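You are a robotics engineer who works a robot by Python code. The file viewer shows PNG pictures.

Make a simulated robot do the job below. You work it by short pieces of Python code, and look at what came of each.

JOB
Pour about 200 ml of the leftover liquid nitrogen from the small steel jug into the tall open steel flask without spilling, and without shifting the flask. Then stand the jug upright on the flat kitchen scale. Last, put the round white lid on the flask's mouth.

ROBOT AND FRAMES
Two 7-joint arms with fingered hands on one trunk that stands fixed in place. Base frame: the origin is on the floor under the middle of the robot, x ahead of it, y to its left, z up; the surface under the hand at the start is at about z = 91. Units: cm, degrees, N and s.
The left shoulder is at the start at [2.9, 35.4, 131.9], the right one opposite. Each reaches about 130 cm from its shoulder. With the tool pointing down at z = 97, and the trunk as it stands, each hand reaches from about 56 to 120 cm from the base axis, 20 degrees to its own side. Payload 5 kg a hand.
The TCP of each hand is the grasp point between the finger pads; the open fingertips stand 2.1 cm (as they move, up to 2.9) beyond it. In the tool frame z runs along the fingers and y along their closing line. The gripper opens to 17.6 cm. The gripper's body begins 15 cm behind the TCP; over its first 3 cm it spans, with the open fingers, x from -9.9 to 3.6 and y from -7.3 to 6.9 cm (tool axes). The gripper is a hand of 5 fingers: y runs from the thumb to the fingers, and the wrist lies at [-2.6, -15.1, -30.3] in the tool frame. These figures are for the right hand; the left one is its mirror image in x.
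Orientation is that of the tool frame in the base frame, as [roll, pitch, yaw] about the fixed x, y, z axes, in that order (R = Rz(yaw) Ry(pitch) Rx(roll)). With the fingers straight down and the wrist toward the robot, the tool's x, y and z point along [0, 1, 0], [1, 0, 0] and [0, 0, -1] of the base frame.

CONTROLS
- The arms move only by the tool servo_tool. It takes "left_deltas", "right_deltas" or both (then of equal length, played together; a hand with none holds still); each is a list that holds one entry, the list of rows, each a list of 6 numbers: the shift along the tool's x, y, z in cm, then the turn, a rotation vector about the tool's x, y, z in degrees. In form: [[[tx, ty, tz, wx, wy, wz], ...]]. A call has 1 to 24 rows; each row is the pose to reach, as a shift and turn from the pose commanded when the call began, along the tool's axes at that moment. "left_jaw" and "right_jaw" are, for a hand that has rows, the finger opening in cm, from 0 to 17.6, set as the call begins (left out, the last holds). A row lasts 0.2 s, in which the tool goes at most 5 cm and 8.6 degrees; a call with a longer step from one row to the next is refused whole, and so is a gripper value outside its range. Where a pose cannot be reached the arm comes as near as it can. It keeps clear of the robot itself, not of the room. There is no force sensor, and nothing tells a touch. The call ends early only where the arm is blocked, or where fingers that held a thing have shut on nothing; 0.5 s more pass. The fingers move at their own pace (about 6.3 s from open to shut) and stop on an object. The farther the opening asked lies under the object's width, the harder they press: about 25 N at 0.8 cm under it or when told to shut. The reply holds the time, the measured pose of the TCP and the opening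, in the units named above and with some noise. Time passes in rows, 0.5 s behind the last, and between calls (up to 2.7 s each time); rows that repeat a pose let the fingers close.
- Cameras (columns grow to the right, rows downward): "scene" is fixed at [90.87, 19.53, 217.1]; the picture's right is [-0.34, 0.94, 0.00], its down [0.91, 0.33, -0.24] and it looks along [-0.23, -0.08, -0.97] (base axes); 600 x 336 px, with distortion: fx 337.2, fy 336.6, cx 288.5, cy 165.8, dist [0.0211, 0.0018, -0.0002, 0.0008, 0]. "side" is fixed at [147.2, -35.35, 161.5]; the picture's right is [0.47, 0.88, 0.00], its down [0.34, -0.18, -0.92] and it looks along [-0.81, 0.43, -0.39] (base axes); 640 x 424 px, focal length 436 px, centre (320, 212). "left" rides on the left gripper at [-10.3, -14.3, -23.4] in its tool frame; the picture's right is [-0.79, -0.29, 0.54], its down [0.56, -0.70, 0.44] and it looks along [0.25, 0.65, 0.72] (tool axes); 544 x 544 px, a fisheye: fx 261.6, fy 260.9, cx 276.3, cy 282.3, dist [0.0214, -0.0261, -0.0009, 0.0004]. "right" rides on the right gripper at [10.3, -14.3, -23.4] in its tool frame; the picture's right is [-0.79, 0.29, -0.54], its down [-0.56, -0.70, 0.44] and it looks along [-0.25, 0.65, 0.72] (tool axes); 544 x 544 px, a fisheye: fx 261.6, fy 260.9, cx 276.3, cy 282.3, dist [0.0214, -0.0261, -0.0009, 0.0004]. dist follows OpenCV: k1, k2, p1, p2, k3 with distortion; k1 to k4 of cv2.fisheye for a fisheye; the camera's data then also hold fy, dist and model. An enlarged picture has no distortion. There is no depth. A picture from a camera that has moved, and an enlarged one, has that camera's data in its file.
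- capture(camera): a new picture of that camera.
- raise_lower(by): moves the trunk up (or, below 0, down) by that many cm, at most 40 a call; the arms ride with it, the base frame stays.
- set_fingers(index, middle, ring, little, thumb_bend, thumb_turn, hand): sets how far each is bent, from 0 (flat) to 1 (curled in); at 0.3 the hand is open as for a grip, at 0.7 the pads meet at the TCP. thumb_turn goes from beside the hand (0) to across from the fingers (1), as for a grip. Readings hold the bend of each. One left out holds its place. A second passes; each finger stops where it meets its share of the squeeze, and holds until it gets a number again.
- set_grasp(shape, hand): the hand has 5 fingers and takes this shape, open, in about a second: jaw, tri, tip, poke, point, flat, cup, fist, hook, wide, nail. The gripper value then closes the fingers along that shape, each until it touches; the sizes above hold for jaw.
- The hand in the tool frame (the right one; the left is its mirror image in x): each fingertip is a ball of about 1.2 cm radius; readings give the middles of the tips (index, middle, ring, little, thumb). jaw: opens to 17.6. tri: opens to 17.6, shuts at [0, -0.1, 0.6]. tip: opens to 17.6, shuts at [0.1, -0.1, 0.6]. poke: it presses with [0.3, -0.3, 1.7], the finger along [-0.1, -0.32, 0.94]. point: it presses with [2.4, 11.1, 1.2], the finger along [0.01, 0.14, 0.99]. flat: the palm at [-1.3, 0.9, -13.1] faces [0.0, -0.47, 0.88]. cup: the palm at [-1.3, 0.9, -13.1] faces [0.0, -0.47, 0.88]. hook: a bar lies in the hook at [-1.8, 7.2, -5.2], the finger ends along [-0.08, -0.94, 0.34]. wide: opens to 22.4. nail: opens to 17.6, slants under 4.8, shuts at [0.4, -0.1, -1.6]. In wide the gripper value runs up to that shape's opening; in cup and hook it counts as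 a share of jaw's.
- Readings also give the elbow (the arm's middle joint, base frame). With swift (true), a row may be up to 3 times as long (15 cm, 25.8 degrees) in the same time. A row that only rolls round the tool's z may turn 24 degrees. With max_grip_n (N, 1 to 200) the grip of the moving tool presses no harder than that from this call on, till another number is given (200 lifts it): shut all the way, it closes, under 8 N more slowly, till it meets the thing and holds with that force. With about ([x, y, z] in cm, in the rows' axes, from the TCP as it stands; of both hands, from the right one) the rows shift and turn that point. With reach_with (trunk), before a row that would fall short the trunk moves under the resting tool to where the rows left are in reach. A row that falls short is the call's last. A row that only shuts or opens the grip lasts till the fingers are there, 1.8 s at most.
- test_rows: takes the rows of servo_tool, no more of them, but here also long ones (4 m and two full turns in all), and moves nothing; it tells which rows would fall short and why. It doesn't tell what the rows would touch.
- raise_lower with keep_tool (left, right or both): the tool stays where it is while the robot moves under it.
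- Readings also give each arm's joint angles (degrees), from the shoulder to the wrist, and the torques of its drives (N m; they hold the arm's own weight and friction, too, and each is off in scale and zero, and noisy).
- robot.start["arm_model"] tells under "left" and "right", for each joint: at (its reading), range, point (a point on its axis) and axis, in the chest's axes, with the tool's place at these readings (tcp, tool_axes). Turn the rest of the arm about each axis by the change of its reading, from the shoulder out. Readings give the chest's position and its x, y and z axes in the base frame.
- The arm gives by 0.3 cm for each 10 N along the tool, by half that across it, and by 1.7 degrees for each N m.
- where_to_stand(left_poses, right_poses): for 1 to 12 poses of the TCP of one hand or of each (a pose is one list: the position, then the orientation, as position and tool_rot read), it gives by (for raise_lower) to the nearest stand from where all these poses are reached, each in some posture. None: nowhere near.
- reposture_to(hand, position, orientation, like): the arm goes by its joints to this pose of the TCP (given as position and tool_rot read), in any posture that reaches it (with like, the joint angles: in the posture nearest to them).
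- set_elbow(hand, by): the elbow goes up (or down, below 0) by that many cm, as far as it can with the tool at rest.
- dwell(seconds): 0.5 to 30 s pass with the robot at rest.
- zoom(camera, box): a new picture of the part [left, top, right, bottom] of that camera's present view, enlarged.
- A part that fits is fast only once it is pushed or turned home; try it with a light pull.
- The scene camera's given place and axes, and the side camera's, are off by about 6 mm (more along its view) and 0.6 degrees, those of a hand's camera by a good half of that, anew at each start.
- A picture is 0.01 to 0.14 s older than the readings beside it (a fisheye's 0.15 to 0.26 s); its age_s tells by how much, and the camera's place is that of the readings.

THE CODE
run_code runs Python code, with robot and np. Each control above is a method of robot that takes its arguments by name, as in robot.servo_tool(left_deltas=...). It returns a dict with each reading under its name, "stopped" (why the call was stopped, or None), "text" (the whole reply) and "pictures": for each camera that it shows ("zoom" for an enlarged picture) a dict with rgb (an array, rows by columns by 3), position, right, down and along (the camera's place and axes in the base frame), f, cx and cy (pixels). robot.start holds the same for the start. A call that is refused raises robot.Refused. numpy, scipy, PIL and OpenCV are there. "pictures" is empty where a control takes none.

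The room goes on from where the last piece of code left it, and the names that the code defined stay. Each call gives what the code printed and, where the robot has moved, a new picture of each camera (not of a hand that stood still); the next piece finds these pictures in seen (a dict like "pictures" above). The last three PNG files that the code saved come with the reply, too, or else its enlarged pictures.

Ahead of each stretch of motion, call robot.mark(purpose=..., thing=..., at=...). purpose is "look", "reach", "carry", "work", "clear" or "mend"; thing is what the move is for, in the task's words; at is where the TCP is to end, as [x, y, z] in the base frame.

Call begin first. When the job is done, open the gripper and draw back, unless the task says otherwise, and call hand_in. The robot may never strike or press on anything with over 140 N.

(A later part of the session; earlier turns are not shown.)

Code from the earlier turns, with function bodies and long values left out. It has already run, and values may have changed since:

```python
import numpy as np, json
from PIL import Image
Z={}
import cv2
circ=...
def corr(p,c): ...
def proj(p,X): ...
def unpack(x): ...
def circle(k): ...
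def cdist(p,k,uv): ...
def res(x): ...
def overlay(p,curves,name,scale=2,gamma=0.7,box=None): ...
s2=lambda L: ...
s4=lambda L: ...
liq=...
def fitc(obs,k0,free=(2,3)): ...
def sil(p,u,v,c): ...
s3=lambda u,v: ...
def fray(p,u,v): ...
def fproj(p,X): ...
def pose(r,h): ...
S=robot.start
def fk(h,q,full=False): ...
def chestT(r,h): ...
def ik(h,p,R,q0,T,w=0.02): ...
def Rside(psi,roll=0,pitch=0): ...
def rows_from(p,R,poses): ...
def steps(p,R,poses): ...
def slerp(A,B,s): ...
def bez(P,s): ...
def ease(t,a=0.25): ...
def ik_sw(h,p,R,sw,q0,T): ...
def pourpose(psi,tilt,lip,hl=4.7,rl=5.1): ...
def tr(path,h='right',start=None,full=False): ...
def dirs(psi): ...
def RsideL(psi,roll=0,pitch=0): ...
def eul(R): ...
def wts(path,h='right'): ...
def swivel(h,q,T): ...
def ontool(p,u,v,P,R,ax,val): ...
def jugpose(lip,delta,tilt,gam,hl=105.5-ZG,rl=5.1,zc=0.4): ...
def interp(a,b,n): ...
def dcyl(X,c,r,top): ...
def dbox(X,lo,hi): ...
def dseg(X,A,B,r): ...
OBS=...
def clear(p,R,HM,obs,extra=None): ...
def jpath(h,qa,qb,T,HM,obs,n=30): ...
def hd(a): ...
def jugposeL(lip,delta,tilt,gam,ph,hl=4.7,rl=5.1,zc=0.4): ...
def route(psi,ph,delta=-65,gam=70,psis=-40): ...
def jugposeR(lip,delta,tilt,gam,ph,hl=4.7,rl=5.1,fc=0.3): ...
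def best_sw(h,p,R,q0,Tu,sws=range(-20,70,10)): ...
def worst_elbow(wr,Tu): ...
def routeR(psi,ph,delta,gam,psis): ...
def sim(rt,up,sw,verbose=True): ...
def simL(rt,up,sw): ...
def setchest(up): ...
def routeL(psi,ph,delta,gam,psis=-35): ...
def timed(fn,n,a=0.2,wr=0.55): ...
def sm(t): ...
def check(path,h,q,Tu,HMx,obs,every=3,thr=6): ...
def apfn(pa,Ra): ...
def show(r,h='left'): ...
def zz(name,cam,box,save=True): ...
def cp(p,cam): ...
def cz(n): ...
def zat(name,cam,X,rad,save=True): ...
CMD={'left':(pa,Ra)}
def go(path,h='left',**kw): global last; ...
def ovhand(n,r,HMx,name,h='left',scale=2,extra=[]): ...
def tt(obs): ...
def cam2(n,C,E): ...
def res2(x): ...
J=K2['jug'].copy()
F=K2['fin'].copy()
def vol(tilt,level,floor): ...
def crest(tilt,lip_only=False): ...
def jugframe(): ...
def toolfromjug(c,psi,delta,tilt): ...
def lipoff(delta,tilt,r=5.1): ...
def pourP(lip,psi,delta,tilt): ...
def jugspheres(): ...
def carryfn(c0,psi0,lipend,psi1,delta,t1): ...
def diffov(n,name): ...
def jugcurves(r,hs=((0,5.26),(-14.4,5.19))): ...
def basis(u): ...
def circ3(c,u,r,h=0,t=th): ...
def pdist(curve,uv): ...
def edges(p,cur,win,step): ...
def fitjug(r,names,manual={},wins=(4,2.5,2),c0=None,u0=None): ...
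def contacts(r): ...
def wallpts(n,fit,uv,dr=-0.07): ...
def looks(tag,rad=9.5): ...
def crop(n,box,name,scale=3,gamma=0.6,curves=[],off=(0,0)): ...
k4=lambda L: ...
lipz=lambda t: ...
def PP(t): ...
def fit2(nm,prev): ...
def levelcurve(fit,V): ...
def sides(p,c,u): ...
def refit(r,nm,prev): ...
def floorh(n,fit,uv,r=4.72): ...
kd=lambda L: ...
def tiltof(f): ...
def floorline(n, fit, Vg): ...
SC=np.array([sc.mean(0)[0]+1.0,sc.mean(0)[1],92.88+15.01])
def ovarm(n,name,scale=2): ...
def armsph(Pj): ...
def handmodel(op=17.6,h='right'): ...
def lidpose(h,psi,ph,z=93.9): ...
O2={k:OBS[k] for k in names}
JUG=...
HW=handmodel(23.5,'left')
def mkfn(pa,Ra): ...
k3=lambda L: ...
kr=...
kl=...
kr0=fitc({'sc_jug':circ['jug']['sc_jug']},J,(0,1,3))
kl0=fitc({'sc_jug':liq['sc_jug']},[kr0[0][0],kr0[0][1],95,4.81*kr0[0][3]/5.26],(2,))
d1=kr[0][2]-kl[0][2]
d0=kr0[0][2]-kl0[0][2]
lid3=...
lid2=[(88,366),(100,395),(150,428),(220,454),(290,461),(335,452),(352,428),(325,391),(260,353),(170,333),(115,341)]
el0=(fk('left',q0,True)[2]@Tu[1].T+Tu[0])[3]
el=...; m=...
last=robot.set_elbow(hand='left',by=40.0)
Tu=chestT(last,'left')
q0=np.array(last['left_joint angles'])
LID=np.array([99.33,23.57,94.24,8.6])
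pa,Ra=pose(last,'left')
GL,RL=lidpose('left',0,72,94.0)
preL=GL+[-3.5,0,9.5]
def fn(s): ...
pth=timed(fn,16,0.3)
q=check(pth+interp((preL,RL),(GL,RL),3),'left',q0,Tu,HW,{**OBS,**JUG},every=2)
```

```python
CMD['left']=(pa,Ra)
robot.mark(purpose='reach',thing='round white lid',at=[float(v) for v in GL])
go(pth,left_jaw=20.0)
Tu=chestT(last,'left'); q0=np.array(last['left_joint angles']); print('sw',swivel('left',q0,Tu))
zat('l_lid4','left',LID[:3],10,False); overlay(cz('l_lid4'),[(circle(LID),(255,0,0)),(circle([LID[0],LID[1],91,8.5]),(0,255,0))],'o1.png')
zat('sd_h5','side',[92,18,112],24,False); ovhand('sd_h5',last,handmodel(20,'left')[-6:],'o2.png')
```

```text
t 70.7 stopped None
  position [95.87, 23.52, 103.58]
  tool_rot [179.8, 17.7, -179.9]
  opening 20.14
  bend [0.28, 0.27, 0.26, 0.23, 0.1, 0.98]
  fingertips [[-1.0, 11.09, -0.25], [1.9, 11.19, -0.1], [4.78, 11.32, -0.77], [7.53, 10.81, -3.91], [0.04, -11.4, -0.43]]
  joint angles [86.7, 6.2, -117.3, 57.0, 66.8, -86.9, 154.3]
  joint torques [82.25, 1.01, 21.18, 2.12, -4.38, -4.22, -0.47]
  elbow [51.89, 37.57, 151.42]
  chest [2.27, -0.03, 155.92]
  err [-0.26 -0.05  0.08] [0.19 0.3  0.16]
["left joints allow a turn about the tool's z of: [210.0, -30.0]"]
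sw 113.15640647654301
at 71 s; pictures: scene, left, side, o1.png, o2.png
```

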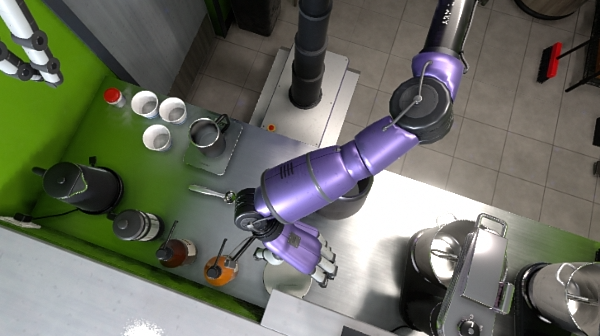

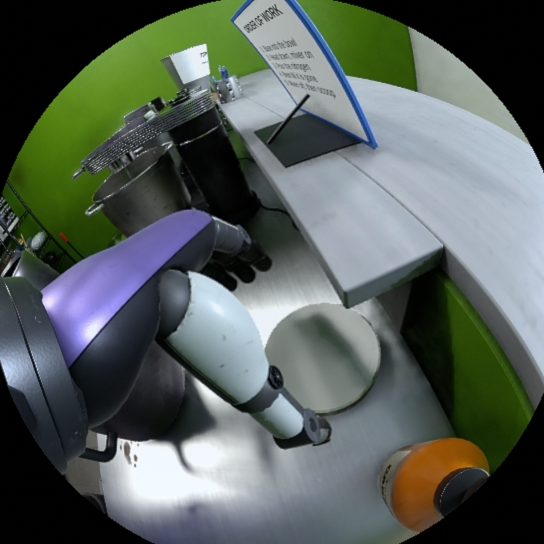

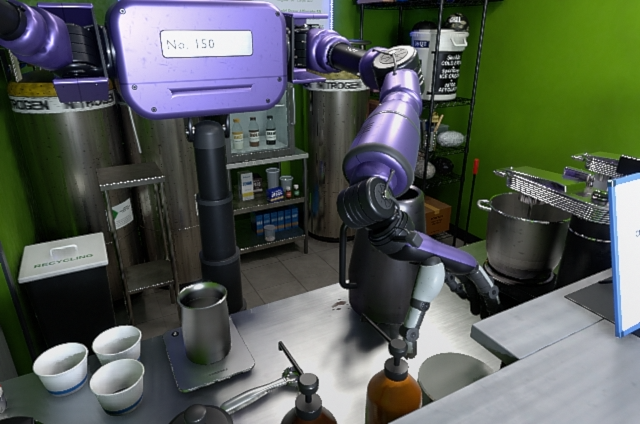

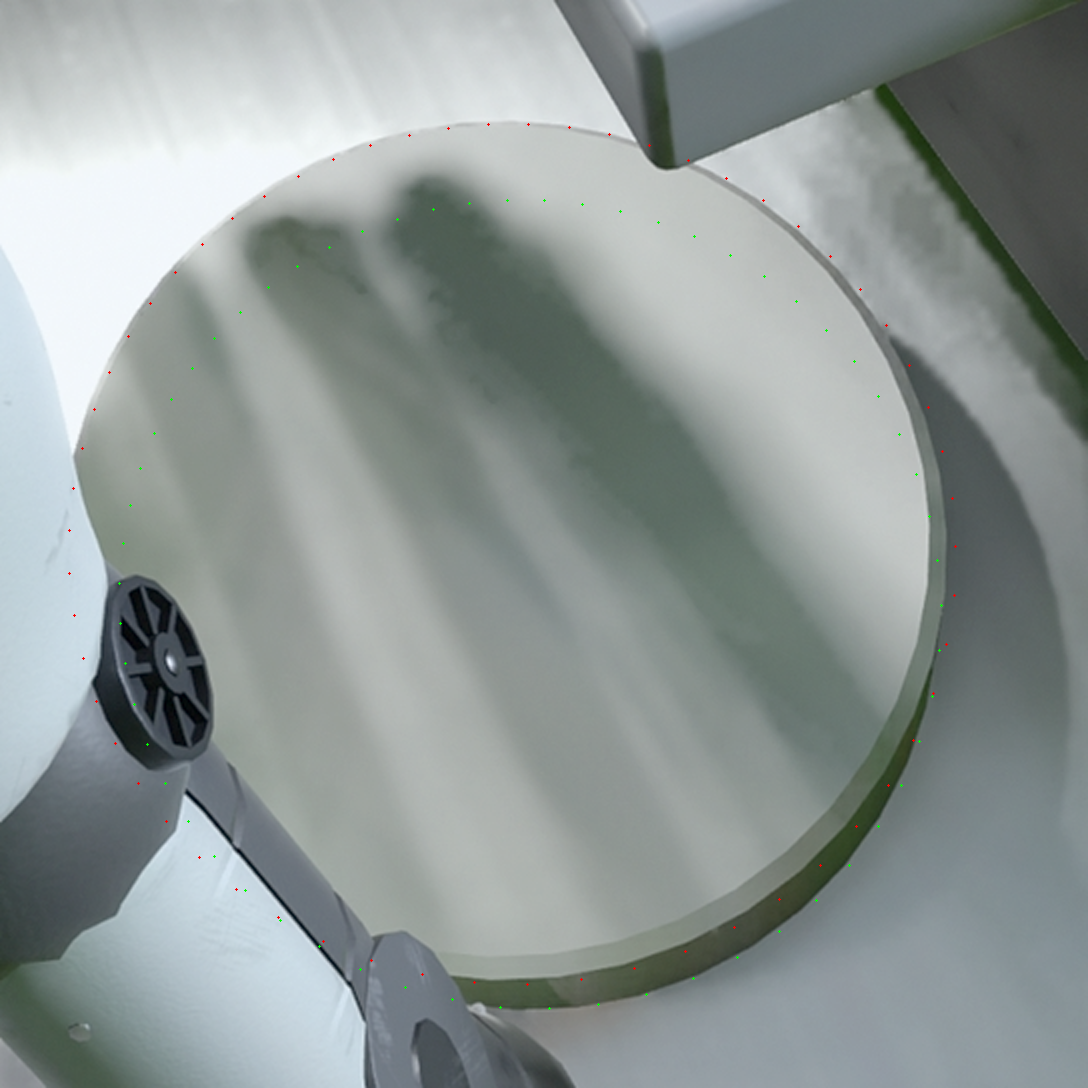

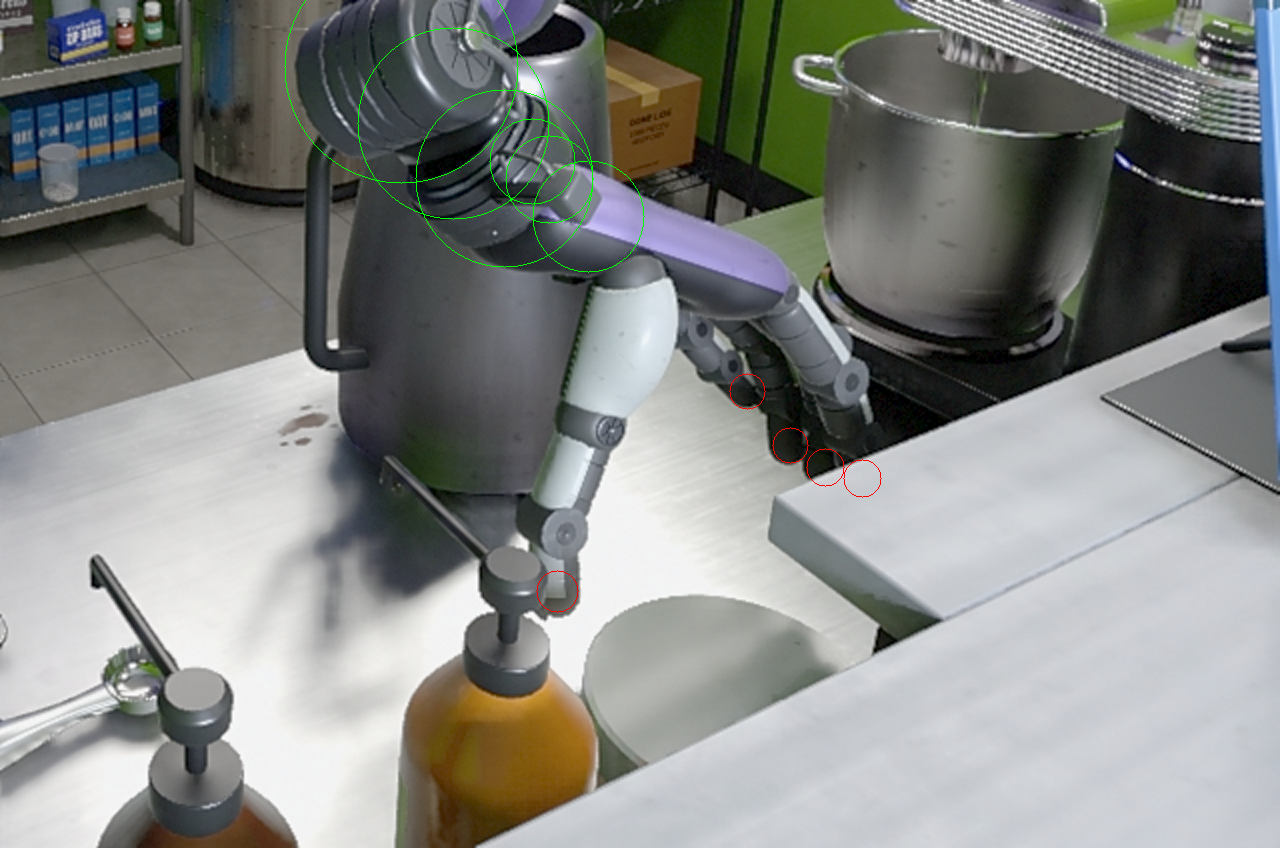

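```python
lid4=s2([(76,450),(125,332),(200,243),(330,157),(500,120),(620,136),(750,194),(850,285),(920,400),(947,550),(930,665),(880,780),(790,882),(670,950),(520,978)])
k=fitc({'l_lid4':lid4},LID,(0,1,3)); print(k, fitc({'l_lid4':lid4,'l_lid3':lid3,'l_lid2':lid2},LID,(0,1,2,3)))
LID[:2]=k[0][:2]
pa,Ra=pose(last,'left')
tipsC=np.array([[-1,9.6,0.65],[1.9,9.6,0.7],[4.8,9.3,0],[7.5,9.3,-3.1],[0,-9.7,0.45]])
for psi,ph,ro in ((0,72,0),(4,72,1),(6,72,1),(5,73,1)):
    R=RsideL(psi,ro,ph); p=np.array([LID[0],LID[1],93.8])+0.15*hd(psi); q=q0; o=[]
    for sw in (90,100,110,120,130):
        q,m,el,wr,e=ik_sw('left',p,R,sw,q,Tu); A=armsph(fk('left',q,True)[2]@Tu[1].T+Tu[0])
        o.append(f"{sw}:c{min((OBS[k](A[:,:3])-A[:,3]).min() for k in ('flask','fhandle')):.1f}")
    print(psi,ph,ro,o,q.round(0),{k:round(v,1) for k,v in clear(p,R,handmodel(20,'left'),O2).items() if v<4},(p+tipsC@R.T)[:,2],tr([(p,R)],'left')[:60])
q,m,el,wr,e=ik_sw('left',pa,Ra,138,q0,Tu); print(q.round(0),el[2]-(fk('left',q0,True)[2]@Tu[1].T+Tu[0])[3][2])
```

```text
(array([99.24, 23.66, 94.24,  8.59]), 0.59) (array([99.28, 23.52, 94.46,  8.54]), 2.02)
0 72 0 ['90:c-0.2', '100:c0.8', '110:c1.9', '120:c3.0', '130:c4.1'] [  80.   -5. -135.   34.   81.  -73.  148.] {'ledge': 3.2, 'bottles': 3.4} [93.49 92.55 92.32 94.43 93.37] every row is in reach
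4 72 1 ['90:c0.9', '100:c1.7', '110:c2.6', '120:c3.5', '130:c4.3'] [  77.   -9. -135.   24.   83.  -76.  146.] {'ledge': 3.5, 'bottles': 2.9} [93.66 92.71 92.48 94.59 93.2 ] left hand would fall short: row 1 (row 1: the arm is stretch
6 72 1 ['90:c1.9', '100:c2.4', '110:c3.0', '120:c3.7', '130:c4.3'] [  75.  -12. -135.   17.   85.  -77.  143.] {'ledge': 3.6, 'bottles': 3.0} [93.66 92.71 92.48 94.59 93.2 ] left hand would fall short: row 1 (row 1: the arm is stretch
5 73 1 ['90:c2.0', '100:c2.5', '110:c3.1', '120:c3.7', '130:c4.3'] [  75.  -12. -135.   16.   85.  -77.  141.] {'ledge': 3.3, 'bottles': 2.9} [93.64 92.74 92.56 94.73 93.2 ] left hand would fall short: row 1 (row 1: the arm is stretch
[  96.   -1. -140.   57.   88.  -75.  157.] 6.5999152055763375
at 71 s; pictures: scene, side
```

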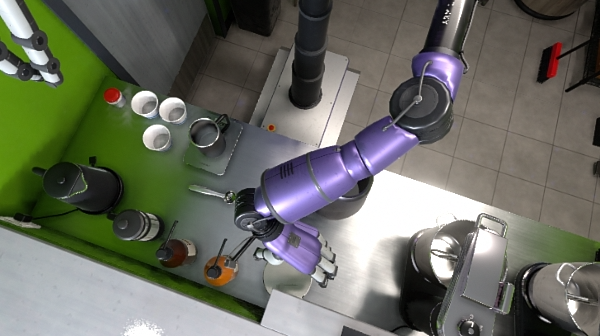

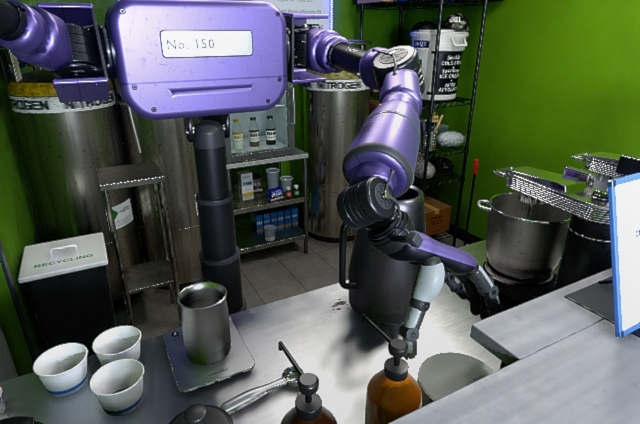

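```python
last=robot.set_elbow(hand='left',by=6.5); Tu=chestT(last,'left'); q0=np.array(last['left_joint angles']); print('sw',swivel('left',q0,Tu),q0)
RL=RsideL(0,0.8,72); GL=np.array([LID[0]+0.15,23.62,93.9])
CMD['left']=pose(last,'left'); pa,Ra=CMD['left']
pth=timed(lambda s:(pa+(GL-pa)*s,slerp(Ra,RL,s)),8,0.45); t=tr(pth,'left'); print(t)
def armclear():
    Tu=chestT(last,'left'); q=np.array(last['left_joint angles']); A=armsph(fk('left',q,True)[2]@Tu[1].T+Tu[0])
    print('sw %.0f arm-flask %.1f'%(swivel('left',q,Tu),min((OBS[k](A[:,:3])-A[:,3]).min() for k in ('flask','fhandle'))))
if t.startswith('every') and swivel('left',q0,Tu)>128:
    go(pth); armclear()
    P_,R_=pose(last,'left'); print(P_+np.array(last['left_fingertips'])@R_.T)
    zat('l_lid5','left',LID[:3],12.5,False); overlay(cz('l_lid5'),[(circle(LID),(255,0,0))],'o1.png')
    zat('r_lid5','right',LID[:3],14)
```

```text
sw 142.27251603999287 [  96.6   -2.2 -143.6   57.1   91.5  -72.3  157.4]
every row is in reach
t 74.3 stopped None
  position [99.08, 23.54, 93.81]
  tool_rot [178.6, 17.5, 179.8]
  opening 20.12
  bend [0.28, 0.27, 0.26, 0.23, 0.1, 0.98]
  fingertips [[-1.0, 11.09, -0.25], [1.9, 11.19, -0.1], [4.78, 11.32, -0.77], [7.53, 10.81, -3.91], [0.04, -11.4, -0.43]]
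  joint angles [77.0, -4.1, -122.2, 32.1, 68.6, -78.2, 146.0]
  joint torques [84.56, -2.17, 10.15, -4.31, -4.7, -3.93, -0.43]
  elbow [49.73, 28.64, 142.81]
  chest [2.31, 0.12, 155.88]
  err [-0.31 -0.08 -0.09] [0.53 0.5  0.23]
["left joints allow a turn about the tool's z of: [180.0, 0.0]"]
sw 117 arm-flask 2.8
[[99.92 34.62 94.61]
 [97.19 34.73 93.59]
 [94.25 34.85 93.37]
 [90.68 34.28 95.53]
 [98.96 12.13 93.94]]
at 74 s; pictures: scene, left, side, o1.png, r_lid5.png
```

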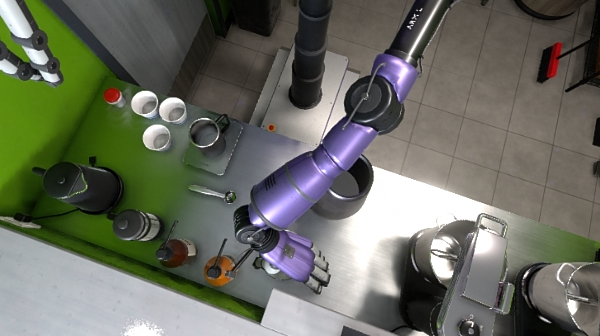

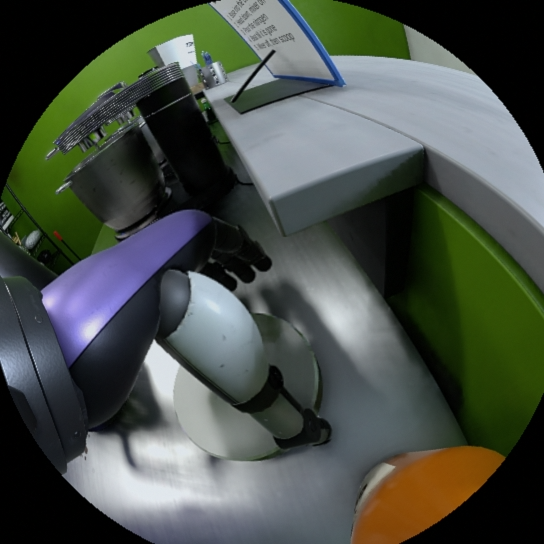

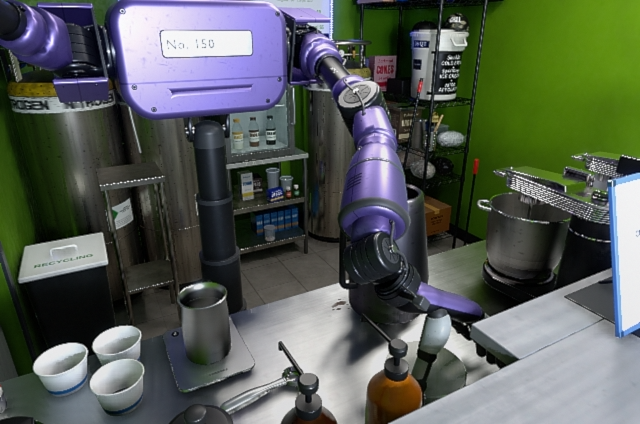

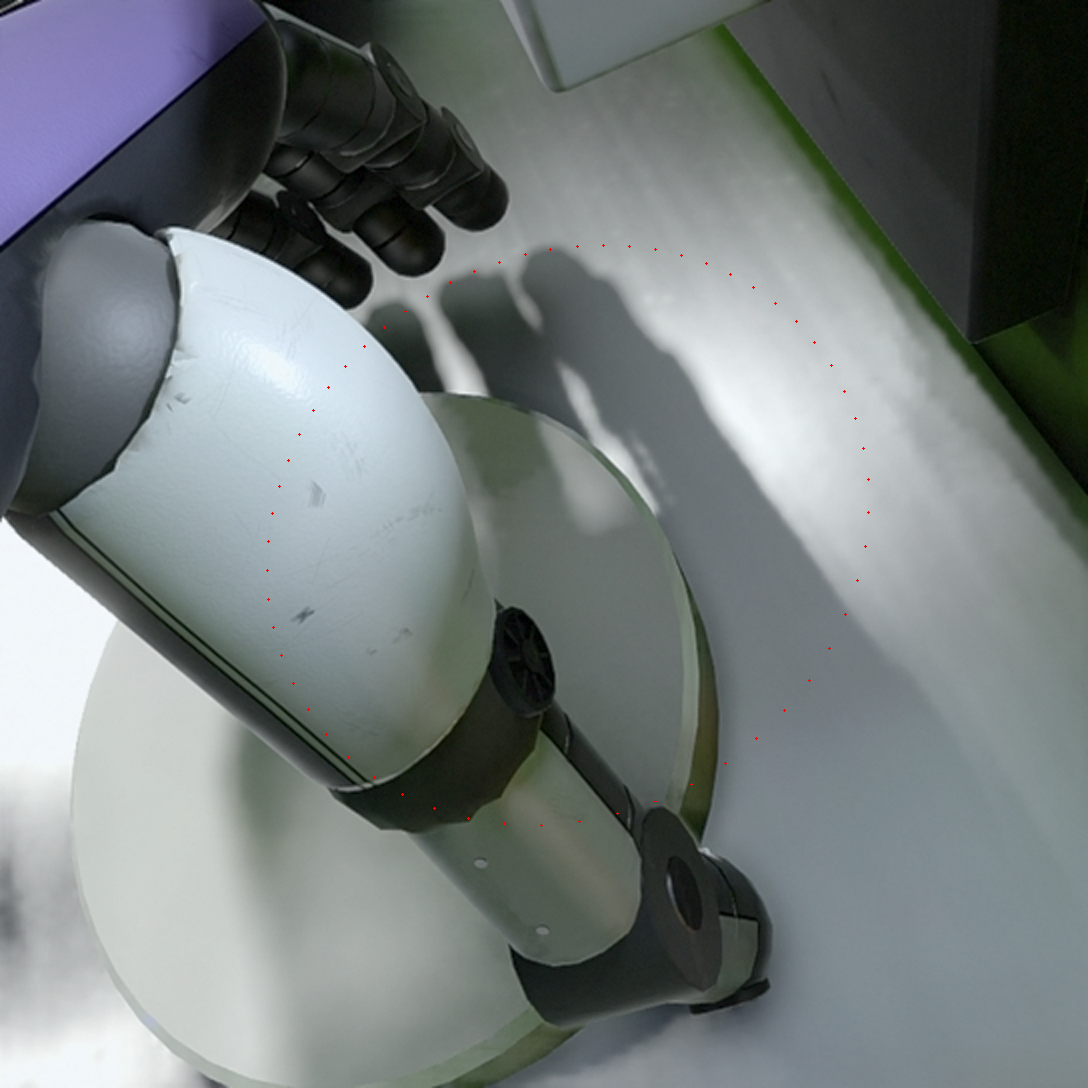

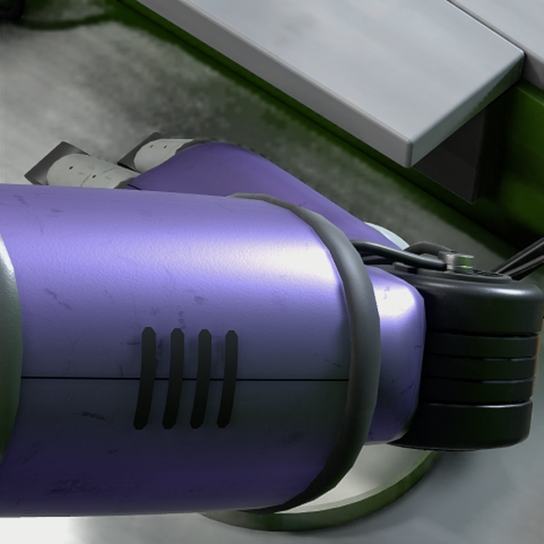

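```python
lid5=s2([(425,394),(500,401),(600,450),(670,548),(697,670),(688,790),(545,1020),(450,1070),(200,1072),(110,965),(72,820),(85,705),(115,628)])
print(fitc({'l_lid5':lid5},[94,20,94.24,8.6],(0,1)),fitc({'l_lid5':lid5},[94,20,94.24,8.6],(0,1,2)))
zat('l_lid6','left',[95,21,94],14)
zat('sd_lid6','side',[92,18,100],18)
zat('sc_lid6','scene',[80,20,105],28)
c=robot.capture(camera='side')['pictures']['side']
```

```text
(array([93.17, 20.3 , 94.24,  8.6 ]), 1.28) (array([93.18, 20.3 , 94.26,  8.6 ]), 1.27)
at 74 s; pictures: l_lid6.png, sd_lid6.png, sc_lid6.png
```

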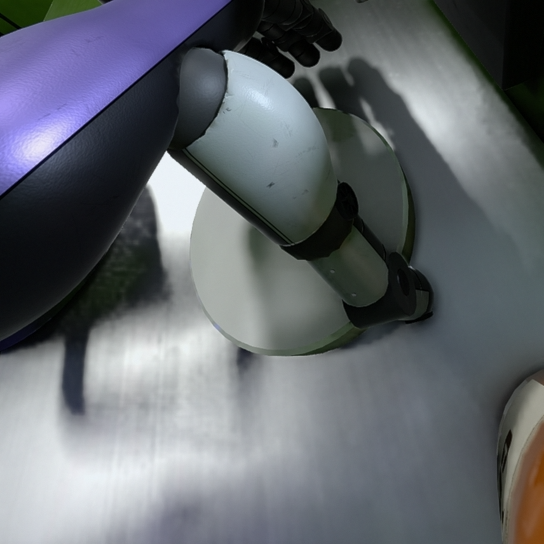

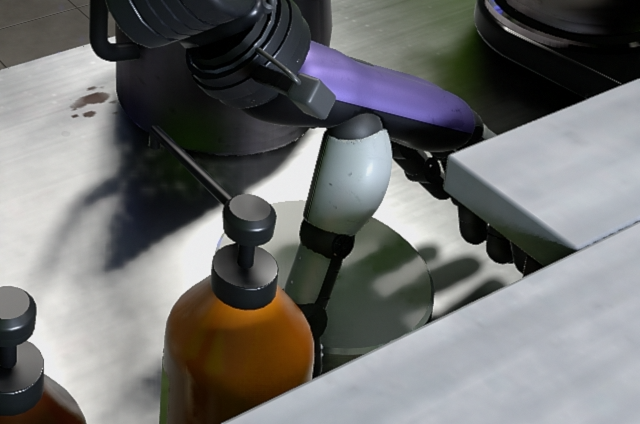

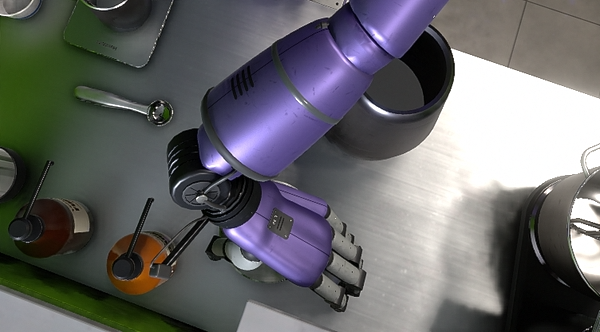

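```python
LID[:2]=[93.17,20.3]
def cmp(cam,box,scale):
    a=S['pictures'][cam]['rgb'][box[1]:box[3],box[0]:box[2]]; b=robot.capture(camera=cam)['pictures'][cam]['rgb'][box[1]:box[3],box[0]:box[2]]
    a,b=[cv2.resize(x,None,fx=scale,fy=scale,interpolation=cv2.INTER_CUBIC) for x in (a,b)]
    e=cv2.Canny(cv2.cvtColor(a,cv2.COLOR_RGB2GRAY),25,50); b=b.copy(); b[e>0]=(255,0,0); return b
Image.fromarray(cmp('side',[260,170,500,424],4)).save('o1.png'); Image.fromarray(cmp('scene',[140,130,400,310],4)).save('o2.png')
Tu=chestT(last,'left'); q0=np.array(last['left_joint angles'])
for psi,ph in ((0,72),(8,72),(15,72),(0,76),(8,76),(-10,76)):
    R=RsideL(psi,0.8,ph); p=np.array([LID[0],LID[1],93.85])+0.15*hd(psi); q=q0; o=[]
    for sw in (70,80,90,100,110,120):
        q,m,el,wr,e=ik_sw('left',p,R,sw,q,Tu); A=armsph(fk('left',q,True)[2]@Tu[1].T+Tu[0])
        o.append(f"{sw}:c{min((OBS[k](A[:,:3])-A[:,3]).min() for k in ('flask','fhandle')):.1f}")
    print(psi,ph,o,q.round(0),{k:round(v,1) for k,v in clear(p,R,handmodel(20,'left'),O2).items() if v<5},tr([(p,R)],'left')[:60])
```

```text
0 72 ['70:c-3.9', '80:c-2.4', '90:c-1.1', '100:c0.5', '110:c2.1', '120:c3.6'] [  82.   -0. -126.   51.   71.  -81.  159.] {'flask': 3.7, 'bottles': 2.7} every row is in reach
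8 72 ['70:c-1.9', '80:c-0.9', '90:c0.4', '100:c1.9', '110:c3.3', '120:c4.6'] [  80.   -4. -126.   42.   75.  -84.  160.] {'flask': 3.6, 'bottles': 2.9} every row is in reach
15 72 ['70:c0.4', '80:c1.2', '90:c2.3', '100:c3.3', '110:c4.4', '120:c5.5'] [  77.   -9. -126.   30.   79.  -87.  159.] {'flask': 2.7, 'bottles': 2.3} every row is in reach
0 76 ['70:c-2.8', '80:c-1.3', '90:c0.1', '100:c1.5', '110:c2.9', '120:c4.4'] [  81.   -2. -126.   46.   74.  -82.  153.] {'flask': 4.5, 'bottles': 2.4} every row is in reach
8 76 ['70:c-0.6', '80:c0.4', '90:c1.5', '100:c2.8', '110:c4.1', '120:c5.3'] [  79.   -6. -126.   35.   78.  -85.  153.] {'flask': 4.4, 'bottles': 1.9} every row is in reach
-10 76 ['70:c-4.5', '80:c-3.0', '90:c-1.4', '100:c0.1', '110:c1.5', '120:c3.0'] [  83.    2. -126.   55.   68.  -78.  151.] {'bottles': 2.2} every row is in reach
at 74 s; pictures: scene, side, o1.png, o2.png
```

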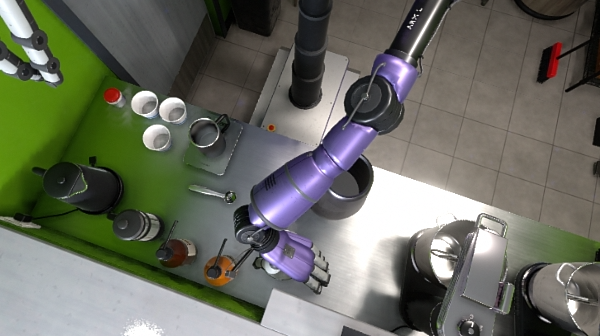

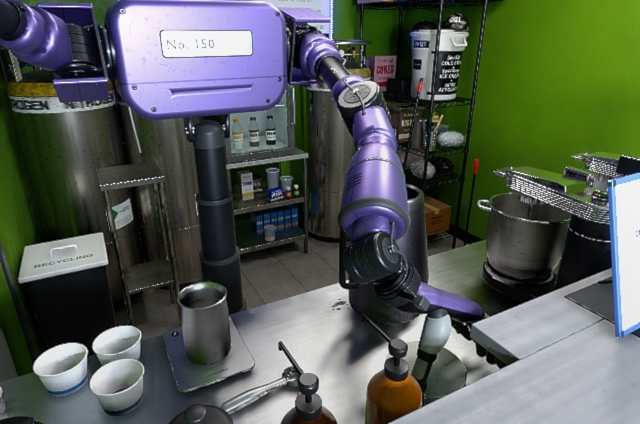

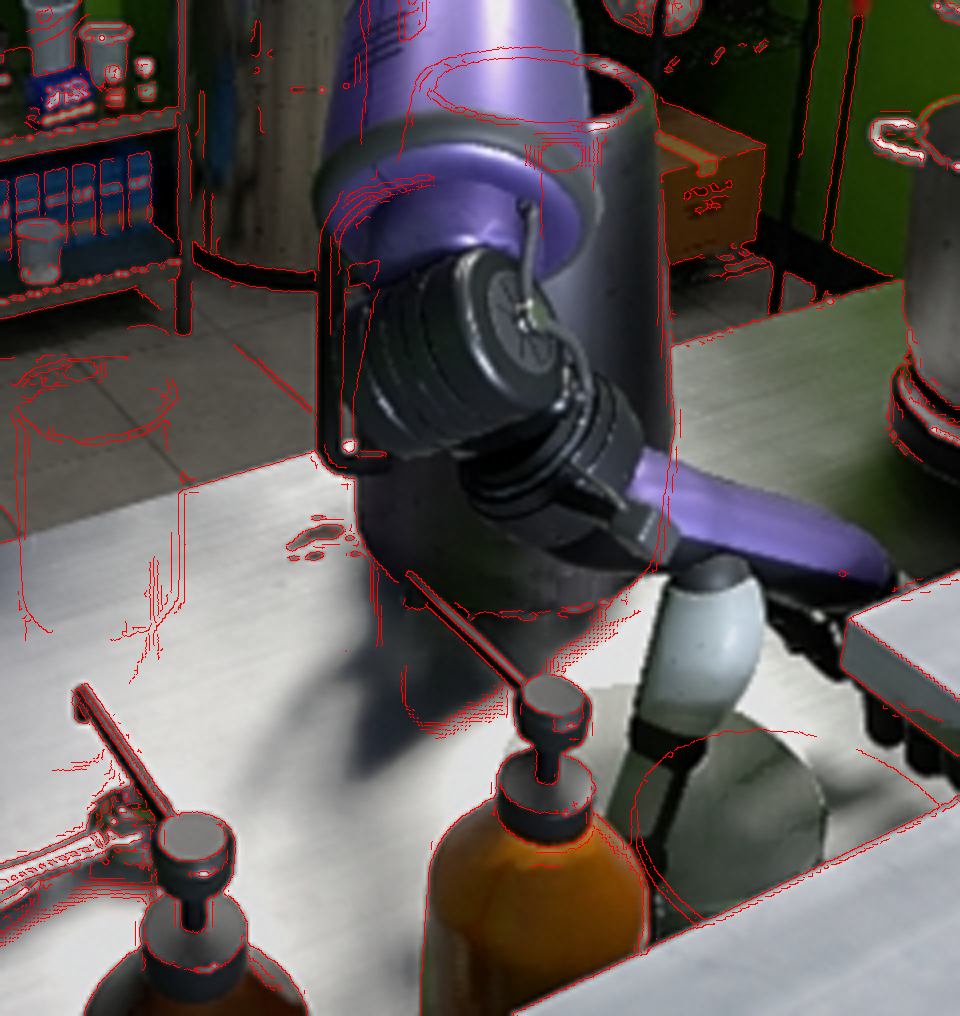

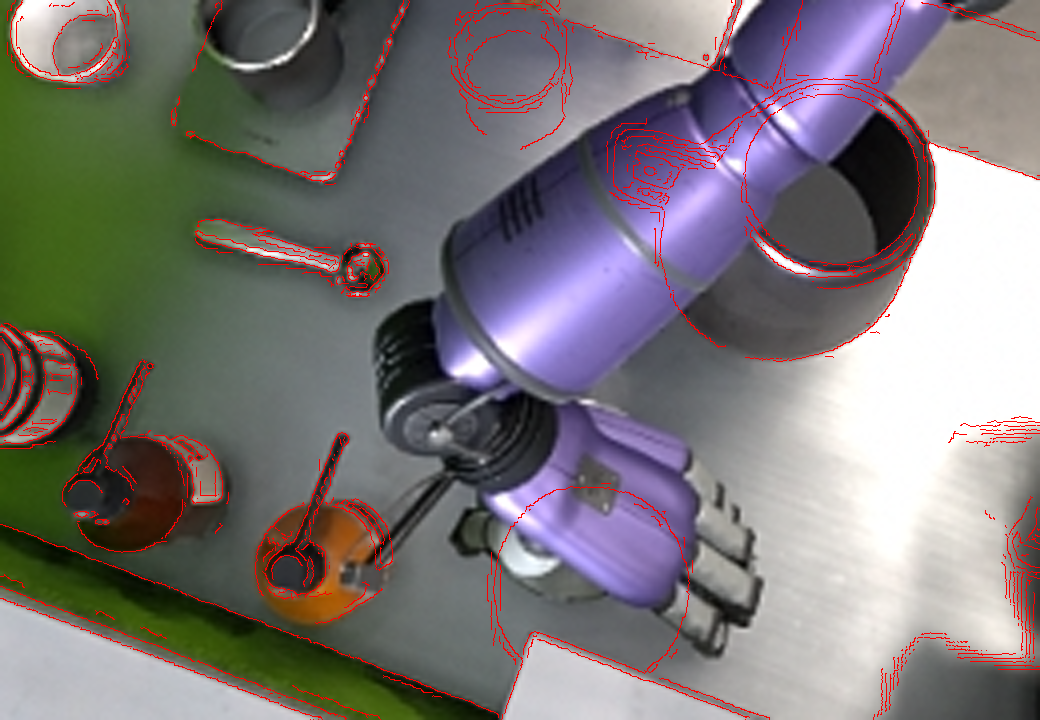

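```python
RL=RsideL(5,0.6,75.5); GL=np.array([LID[0],LID[1],93.75])+0.2*hd(5)
CMD['left']=pose(last,'left'); pa,Ra=CMD['left']
pth=timed(lambda s:(bez([pa,pa+[-1.0,-2.6,1.2],GL+[2,0,1.2],GL],s),slerp(Ra,RL,sm(s))),14,0.4)
tw=np.array([[-1,11.7,-0.7],[1.9,11.8,-0.6],[4.8,11.9,-1.2],[0,-12,-0.75]])
print([round(float((np.linalg.norm((p+tw@R.T)[:,:2]-LID[:2],axis=1)-8.6-1.25).min()),1) for p,R in pth])
check(pth,'left',q0,Tu,handmodel(21.3,'left'),O2,every=3); t=tr(pth,'left'); print(t, (GL+tipsC@RL.T)[:,2])
if t.startswith('every'):
    robot.mark(purpose='mend',thing='round white lid',at=[float(v) for v in GL])
    go(pth,left_jaw=21.3); armclear()
    P_,R_=pose(last,'left'); print(P_+np.array(last['left_fingertips'])@R_.T)
    zat('l_lid7','left',LID[:3],12.5,False); overlay(cz('l_lid7'),[(circle(LID),(255,0,0))],'o1.png')
```

```text
[0.7, 0.8, 1.0, 1.3, 1.6, 1.9, 2.1, 2.2, 2.0, 1.9, 1.9, 1.9, 1.9, 1.9]
2 [98.8 22.9 94.1] [  77.   -4. -122.   33.   69.  -79.  147.] 0.0 [ 52.  29. 142.] [ 87.   7. 122.]
5 [97.4 21.4 94.6] [  78.   -5. -122.   34.   70.  -81.  148.] 0.0 [ 52.  28. 143.] [ 87.   5. 123.]
8 [95.2 20.5 94.5] [  78.   -4. -121.   37.   71.  -84.  150.] 0.0 [ 52.  29. 143.] [ 86.   4. 123.]
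11 [93.7 20.3 93.9] [  78.   -3. -121.   40.   71.  -85.  153.] 0.0 [ 52.  29. 143.] [ 85.   4. 122.]
clearance {'flask': (2.8, 0), 'ledge': (3.3, 0), 'bottles': (1.9, 6)}
every row is in reach [93.47 92.7  92.65 94.97 93.21]
t 77.6 stopped None
  position [93.67, 20.42, 93.89]
  tool_rot [179.6, 15.0, -174.9]
  opening 21.3
  bend [0.25, 0.25, 0.23, 0.17, 0.0, 1.0]
  fingertips [[-1.01, 11.85, -0.72], [1.89, 11.92, -0.48], [4.76, 12.03, -1.2], [7.5, 11.49, -4.45], [0.03, -12.02, -0.78]]
  joint angles [70.7, 0.0, -96.7, 41.2, 47.5, -92.9, 149.2]
  joint torques [79.07, -6.08, 15.92, 12.06, -4.16, -3.89, -0.38]
  elbow [49.11, 31.63, 139.01]
  chest [2.35, 0.12, 155.87]
  err [0.3  0.1  0.14] [-0.17 -0.52  0.2 ]
["left joints allow a turn about the tool's z of: [200.0, -10.0]"]
sw 89 arm-flask 0.6
[[93.38 32.29 94.93]
 [90.65 32.11 93.94]
 [87.69 31.96 93.9 ]
 [84.27 31.09 96.32]
 [94.53  8.42 94.55]]
at 78 s; pictures: scene, left, side, o1.png
```

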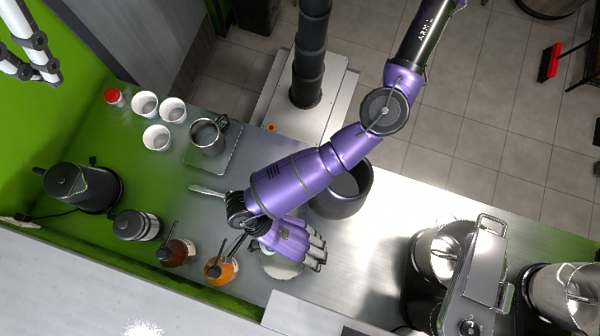

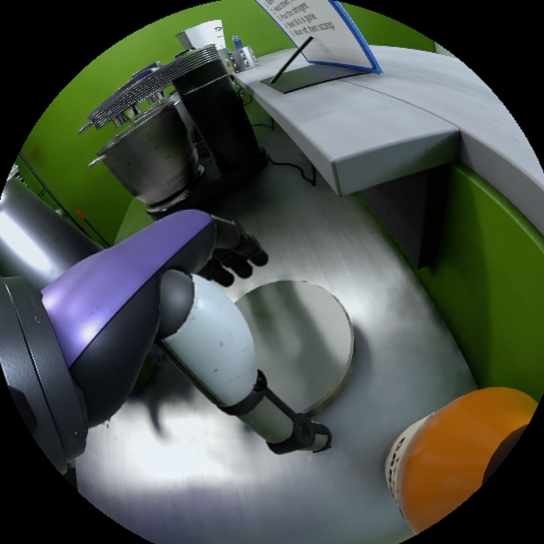

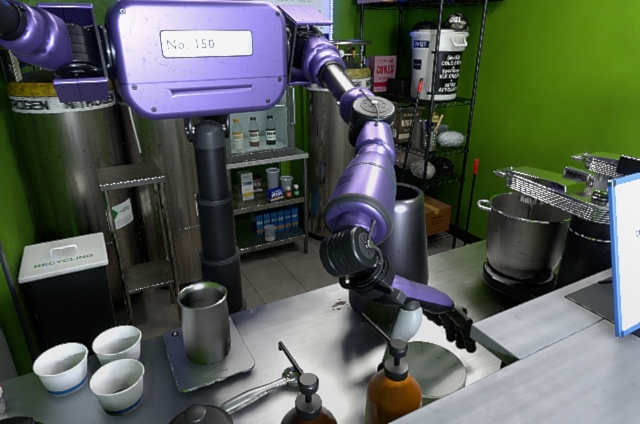

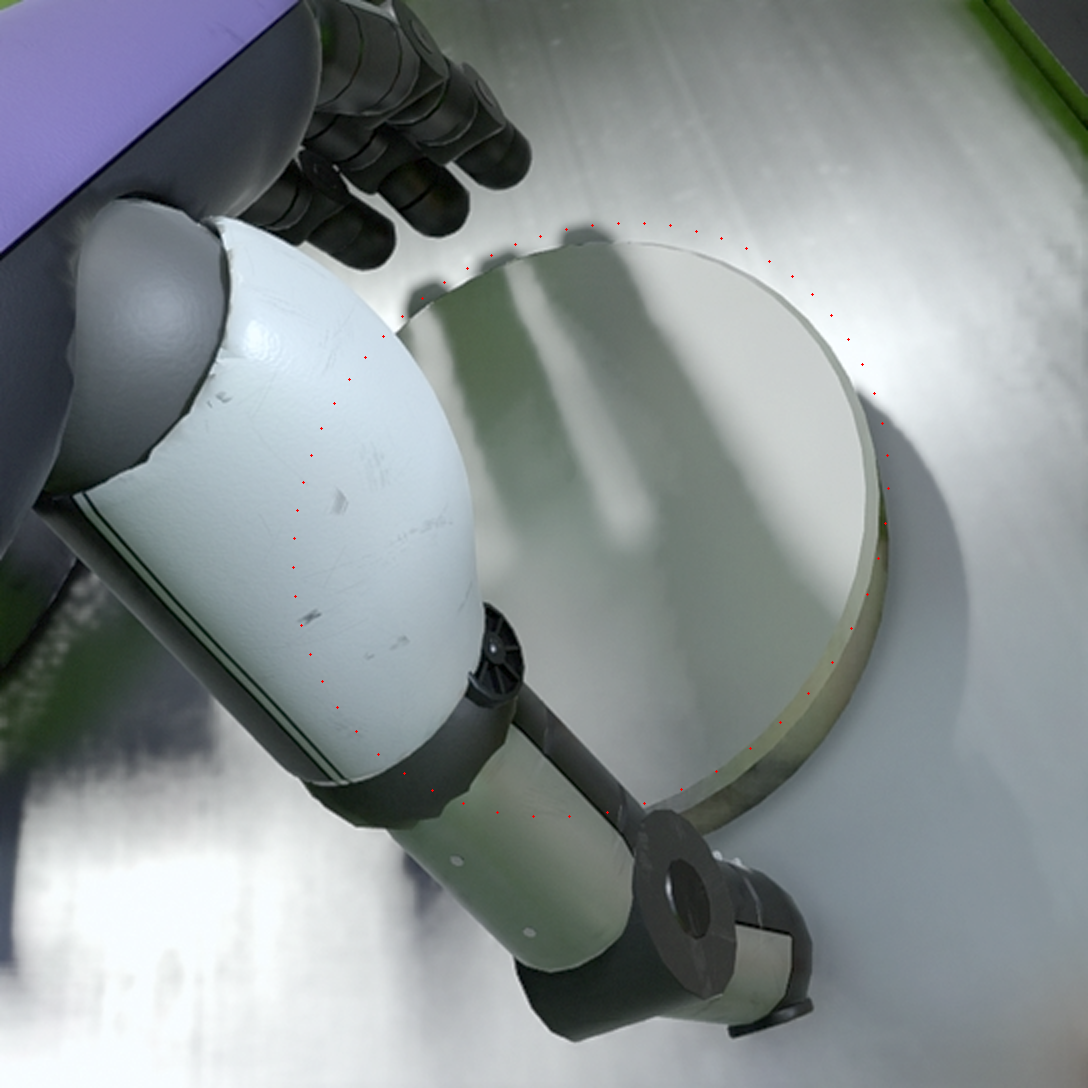

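```python
zz('sc_fl5','scene',[290,145,380,225],False)
def edgeov(a,b,name,scale=2,lo=20,hi=45):
    a,b=[cv2.resize((255*(Z[x]['rgb']/255.)**0.6).astype(np.uint8),None,fx=scale,fy=scale,interpolation=cv2.INTER_CUBIC) for x in (a,b)]
    e=cv2.Canny(cv2.GaussianBlur(cv2.cvtColor(a,cv2.COLOR_RGB2GRAY),(5,5),0),lo,hi); b=b.copy(); b[e>0]=(255,0,0); Image.fromarray(b).save(name)
edgeov('sc_flask','sc_fl5','o2.png')
Tu=chestT(last,'left'); q0=np.array(last['left_joint angles']); pa,Ra=pose(last,'left')
q,m,el,wr,e=ik_sw('left',pa,Ra,120,q0,Tu); by=el[2]-(fk('left',q0,True)[2]@Tu[1].T+Tu[0])[3][2]; print(q.round(0),by)
last=robot.set_elbow(hand='left',by=float(round(by,1))); show(last); armclear()
zat('l_lid8','left',LID[:3],12.5,False); overlay(cz('l_lid8'),[(circle(LID),(255,0,0))],'o1.png')
```

```text
[  80.   -4. -125.   41.   76.  -83.  154.] 6.435599422366096
t 79.6 stopped None
  position [93.6, 20.36, 93.95]
  tool_rot [179.7, 15.0, -174.8]
  opening 21.3
  bend [0.25, 0.25, 0.23, 0.17, 0.0, 1.0]
  fingertips [[-1.01, 11.85, -0.72], [1.89, 11.92, -0.48], [4.76, 12.03, -1.2], [7.5, 11.49, -4.45], [0.03, -12.02, -0.78]]
  joint angles [83.2, -6.0, -135.2, 41.3, 85.9, -79.2, 155.1]
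  joint torques [81.23, 0.54, 13.28, -5.46, -4.11, -4.76, -0.1]
  elbow [50.69, 27.77, 147.38]
  chest [2.34, 0.1, 155.84]
sw 131 arm-flask 6.3
at 80 s; pictures: scene, side, o2.png, o1.png
```

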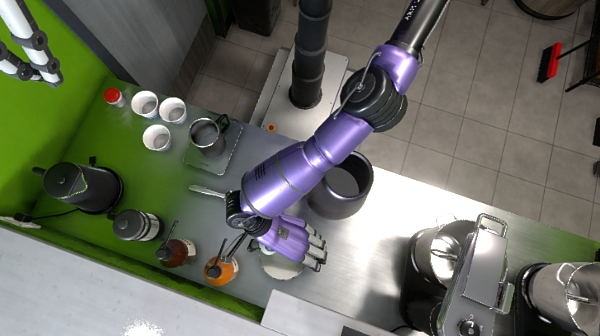

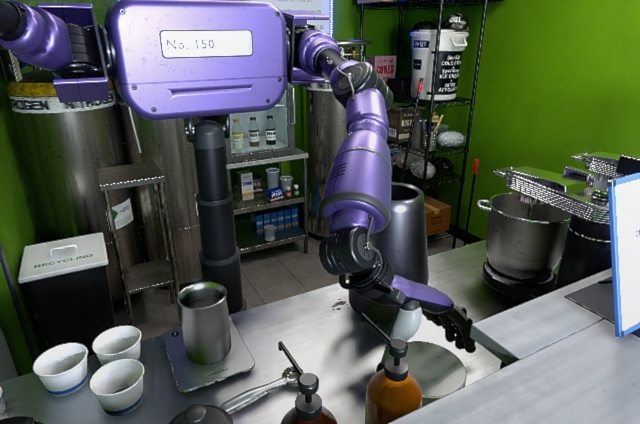

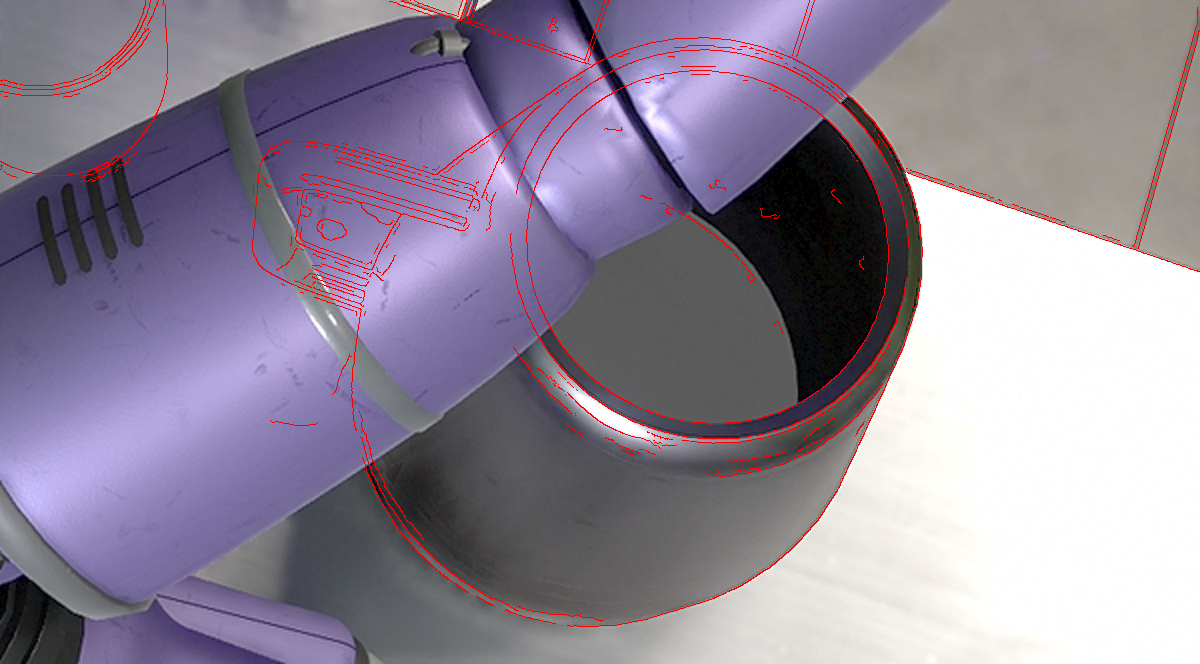

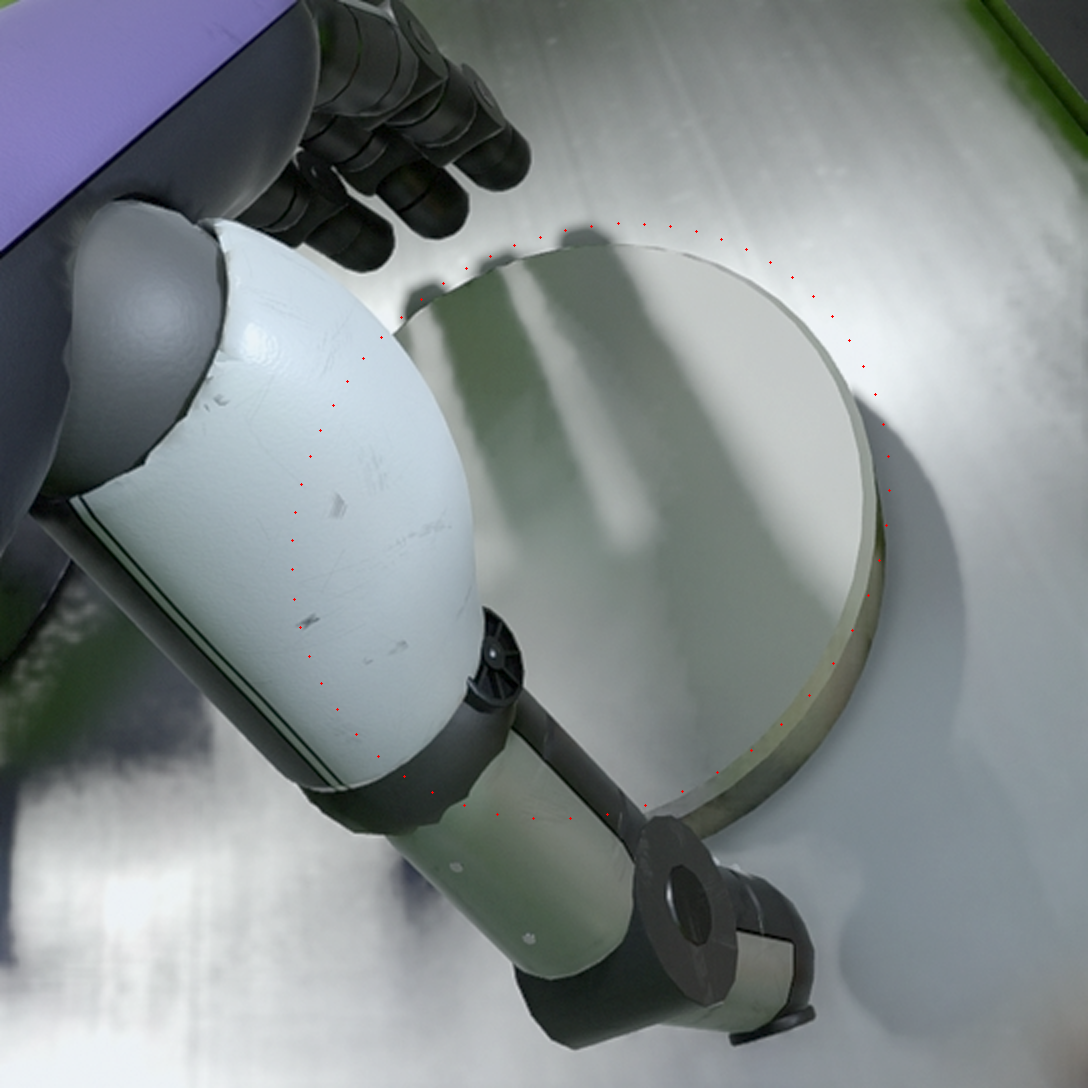

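```python
lid8=s2([(395,333),(450,290),(520,258),(610,243),(700,258),(780,301),(840,368),(873,450),(877,540),(850,640),(795,725),(700,800)])
k=fitc({'l_lid8':lid8},LID,(0,1)); print(k); LID[:2]=k[0][:2]
GL=np.array([LID[0],LID[1],93.72])+0.3*hd(5)
CMD['left']=pose(last,'left'); pa,Ra=CMD['left']
print({k:round(v,1) for k,v in clear(GL,RL,handmodel(19,'left'),O2).items() if v<5})
pth=[(pa+(GL-pa)*s,slerp(Ra,RL,s)) for s in (0.3,0.75,1,1,1,1)]
robot.mark(purpose='reach',thing='round white lid',at=[float(v) for v in GL])
go(pth,left_jaw=15.5,max_grip_n=18); armclear(); r_L0=last
P_,R_=pose(last,'left'); print(P_+np.array(last['left_fingertips'])@R_.T)
zz('l_L0','left',[200,250,380,450],False); overlay(cz('l_L0'),[(circle(LID),(255,0,0))],'o1.png')
zat('sd_L0','side',[92,20,96],13)
```

```text
(array([92.62, 19.75, 94.24,  8.6 ]), 1.21)
{'flask': 4.1, 'bottles': 2.3}
t 81.3 stopped None
  position [92.87, 19.91, 93.75]
  tool_rot [179.2, 14.4, -175.5]
  opening 16.68
  bend [0.32, 0.33, 0.36, 0.36, 0.31, 0.98]
  fingertips [[-1.13, 9.31, 0.82], [1.89, 9.49, 0.68], [4.83, 8.82, 0.02], [7.49, 8.87, -2.8], [-0.04, -9.69, 0.54]]
  joint angles [81.8, -4.8, -129.9, 42.2, 80.6, -82.0, 154.9]
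  joint torques [77.15, -2.09, 13.75, -4.14, -2.98, -4.45, -0.33]
  elbow [50.89, 28.46, 146.37]
  chest [2.37, 0.06, 155.84]
  err [-0.05  0.14  0.03] [ 0.17  0.11 -0.3 ]
["left joints allow a turn about the tool's z of: [200.0, -10.0]"]
sw 125 arm-flask 5.5
[[93.4  29.3  93.36]
 [90.44 29.25 92.75]
 [87.49 28.33 92.65]
 [84.22 28.09 94.72]
 [93.84 10.27 93.11]]
at 81 s; pictures: scene, left, side, o1.png, sd_L0.png
```

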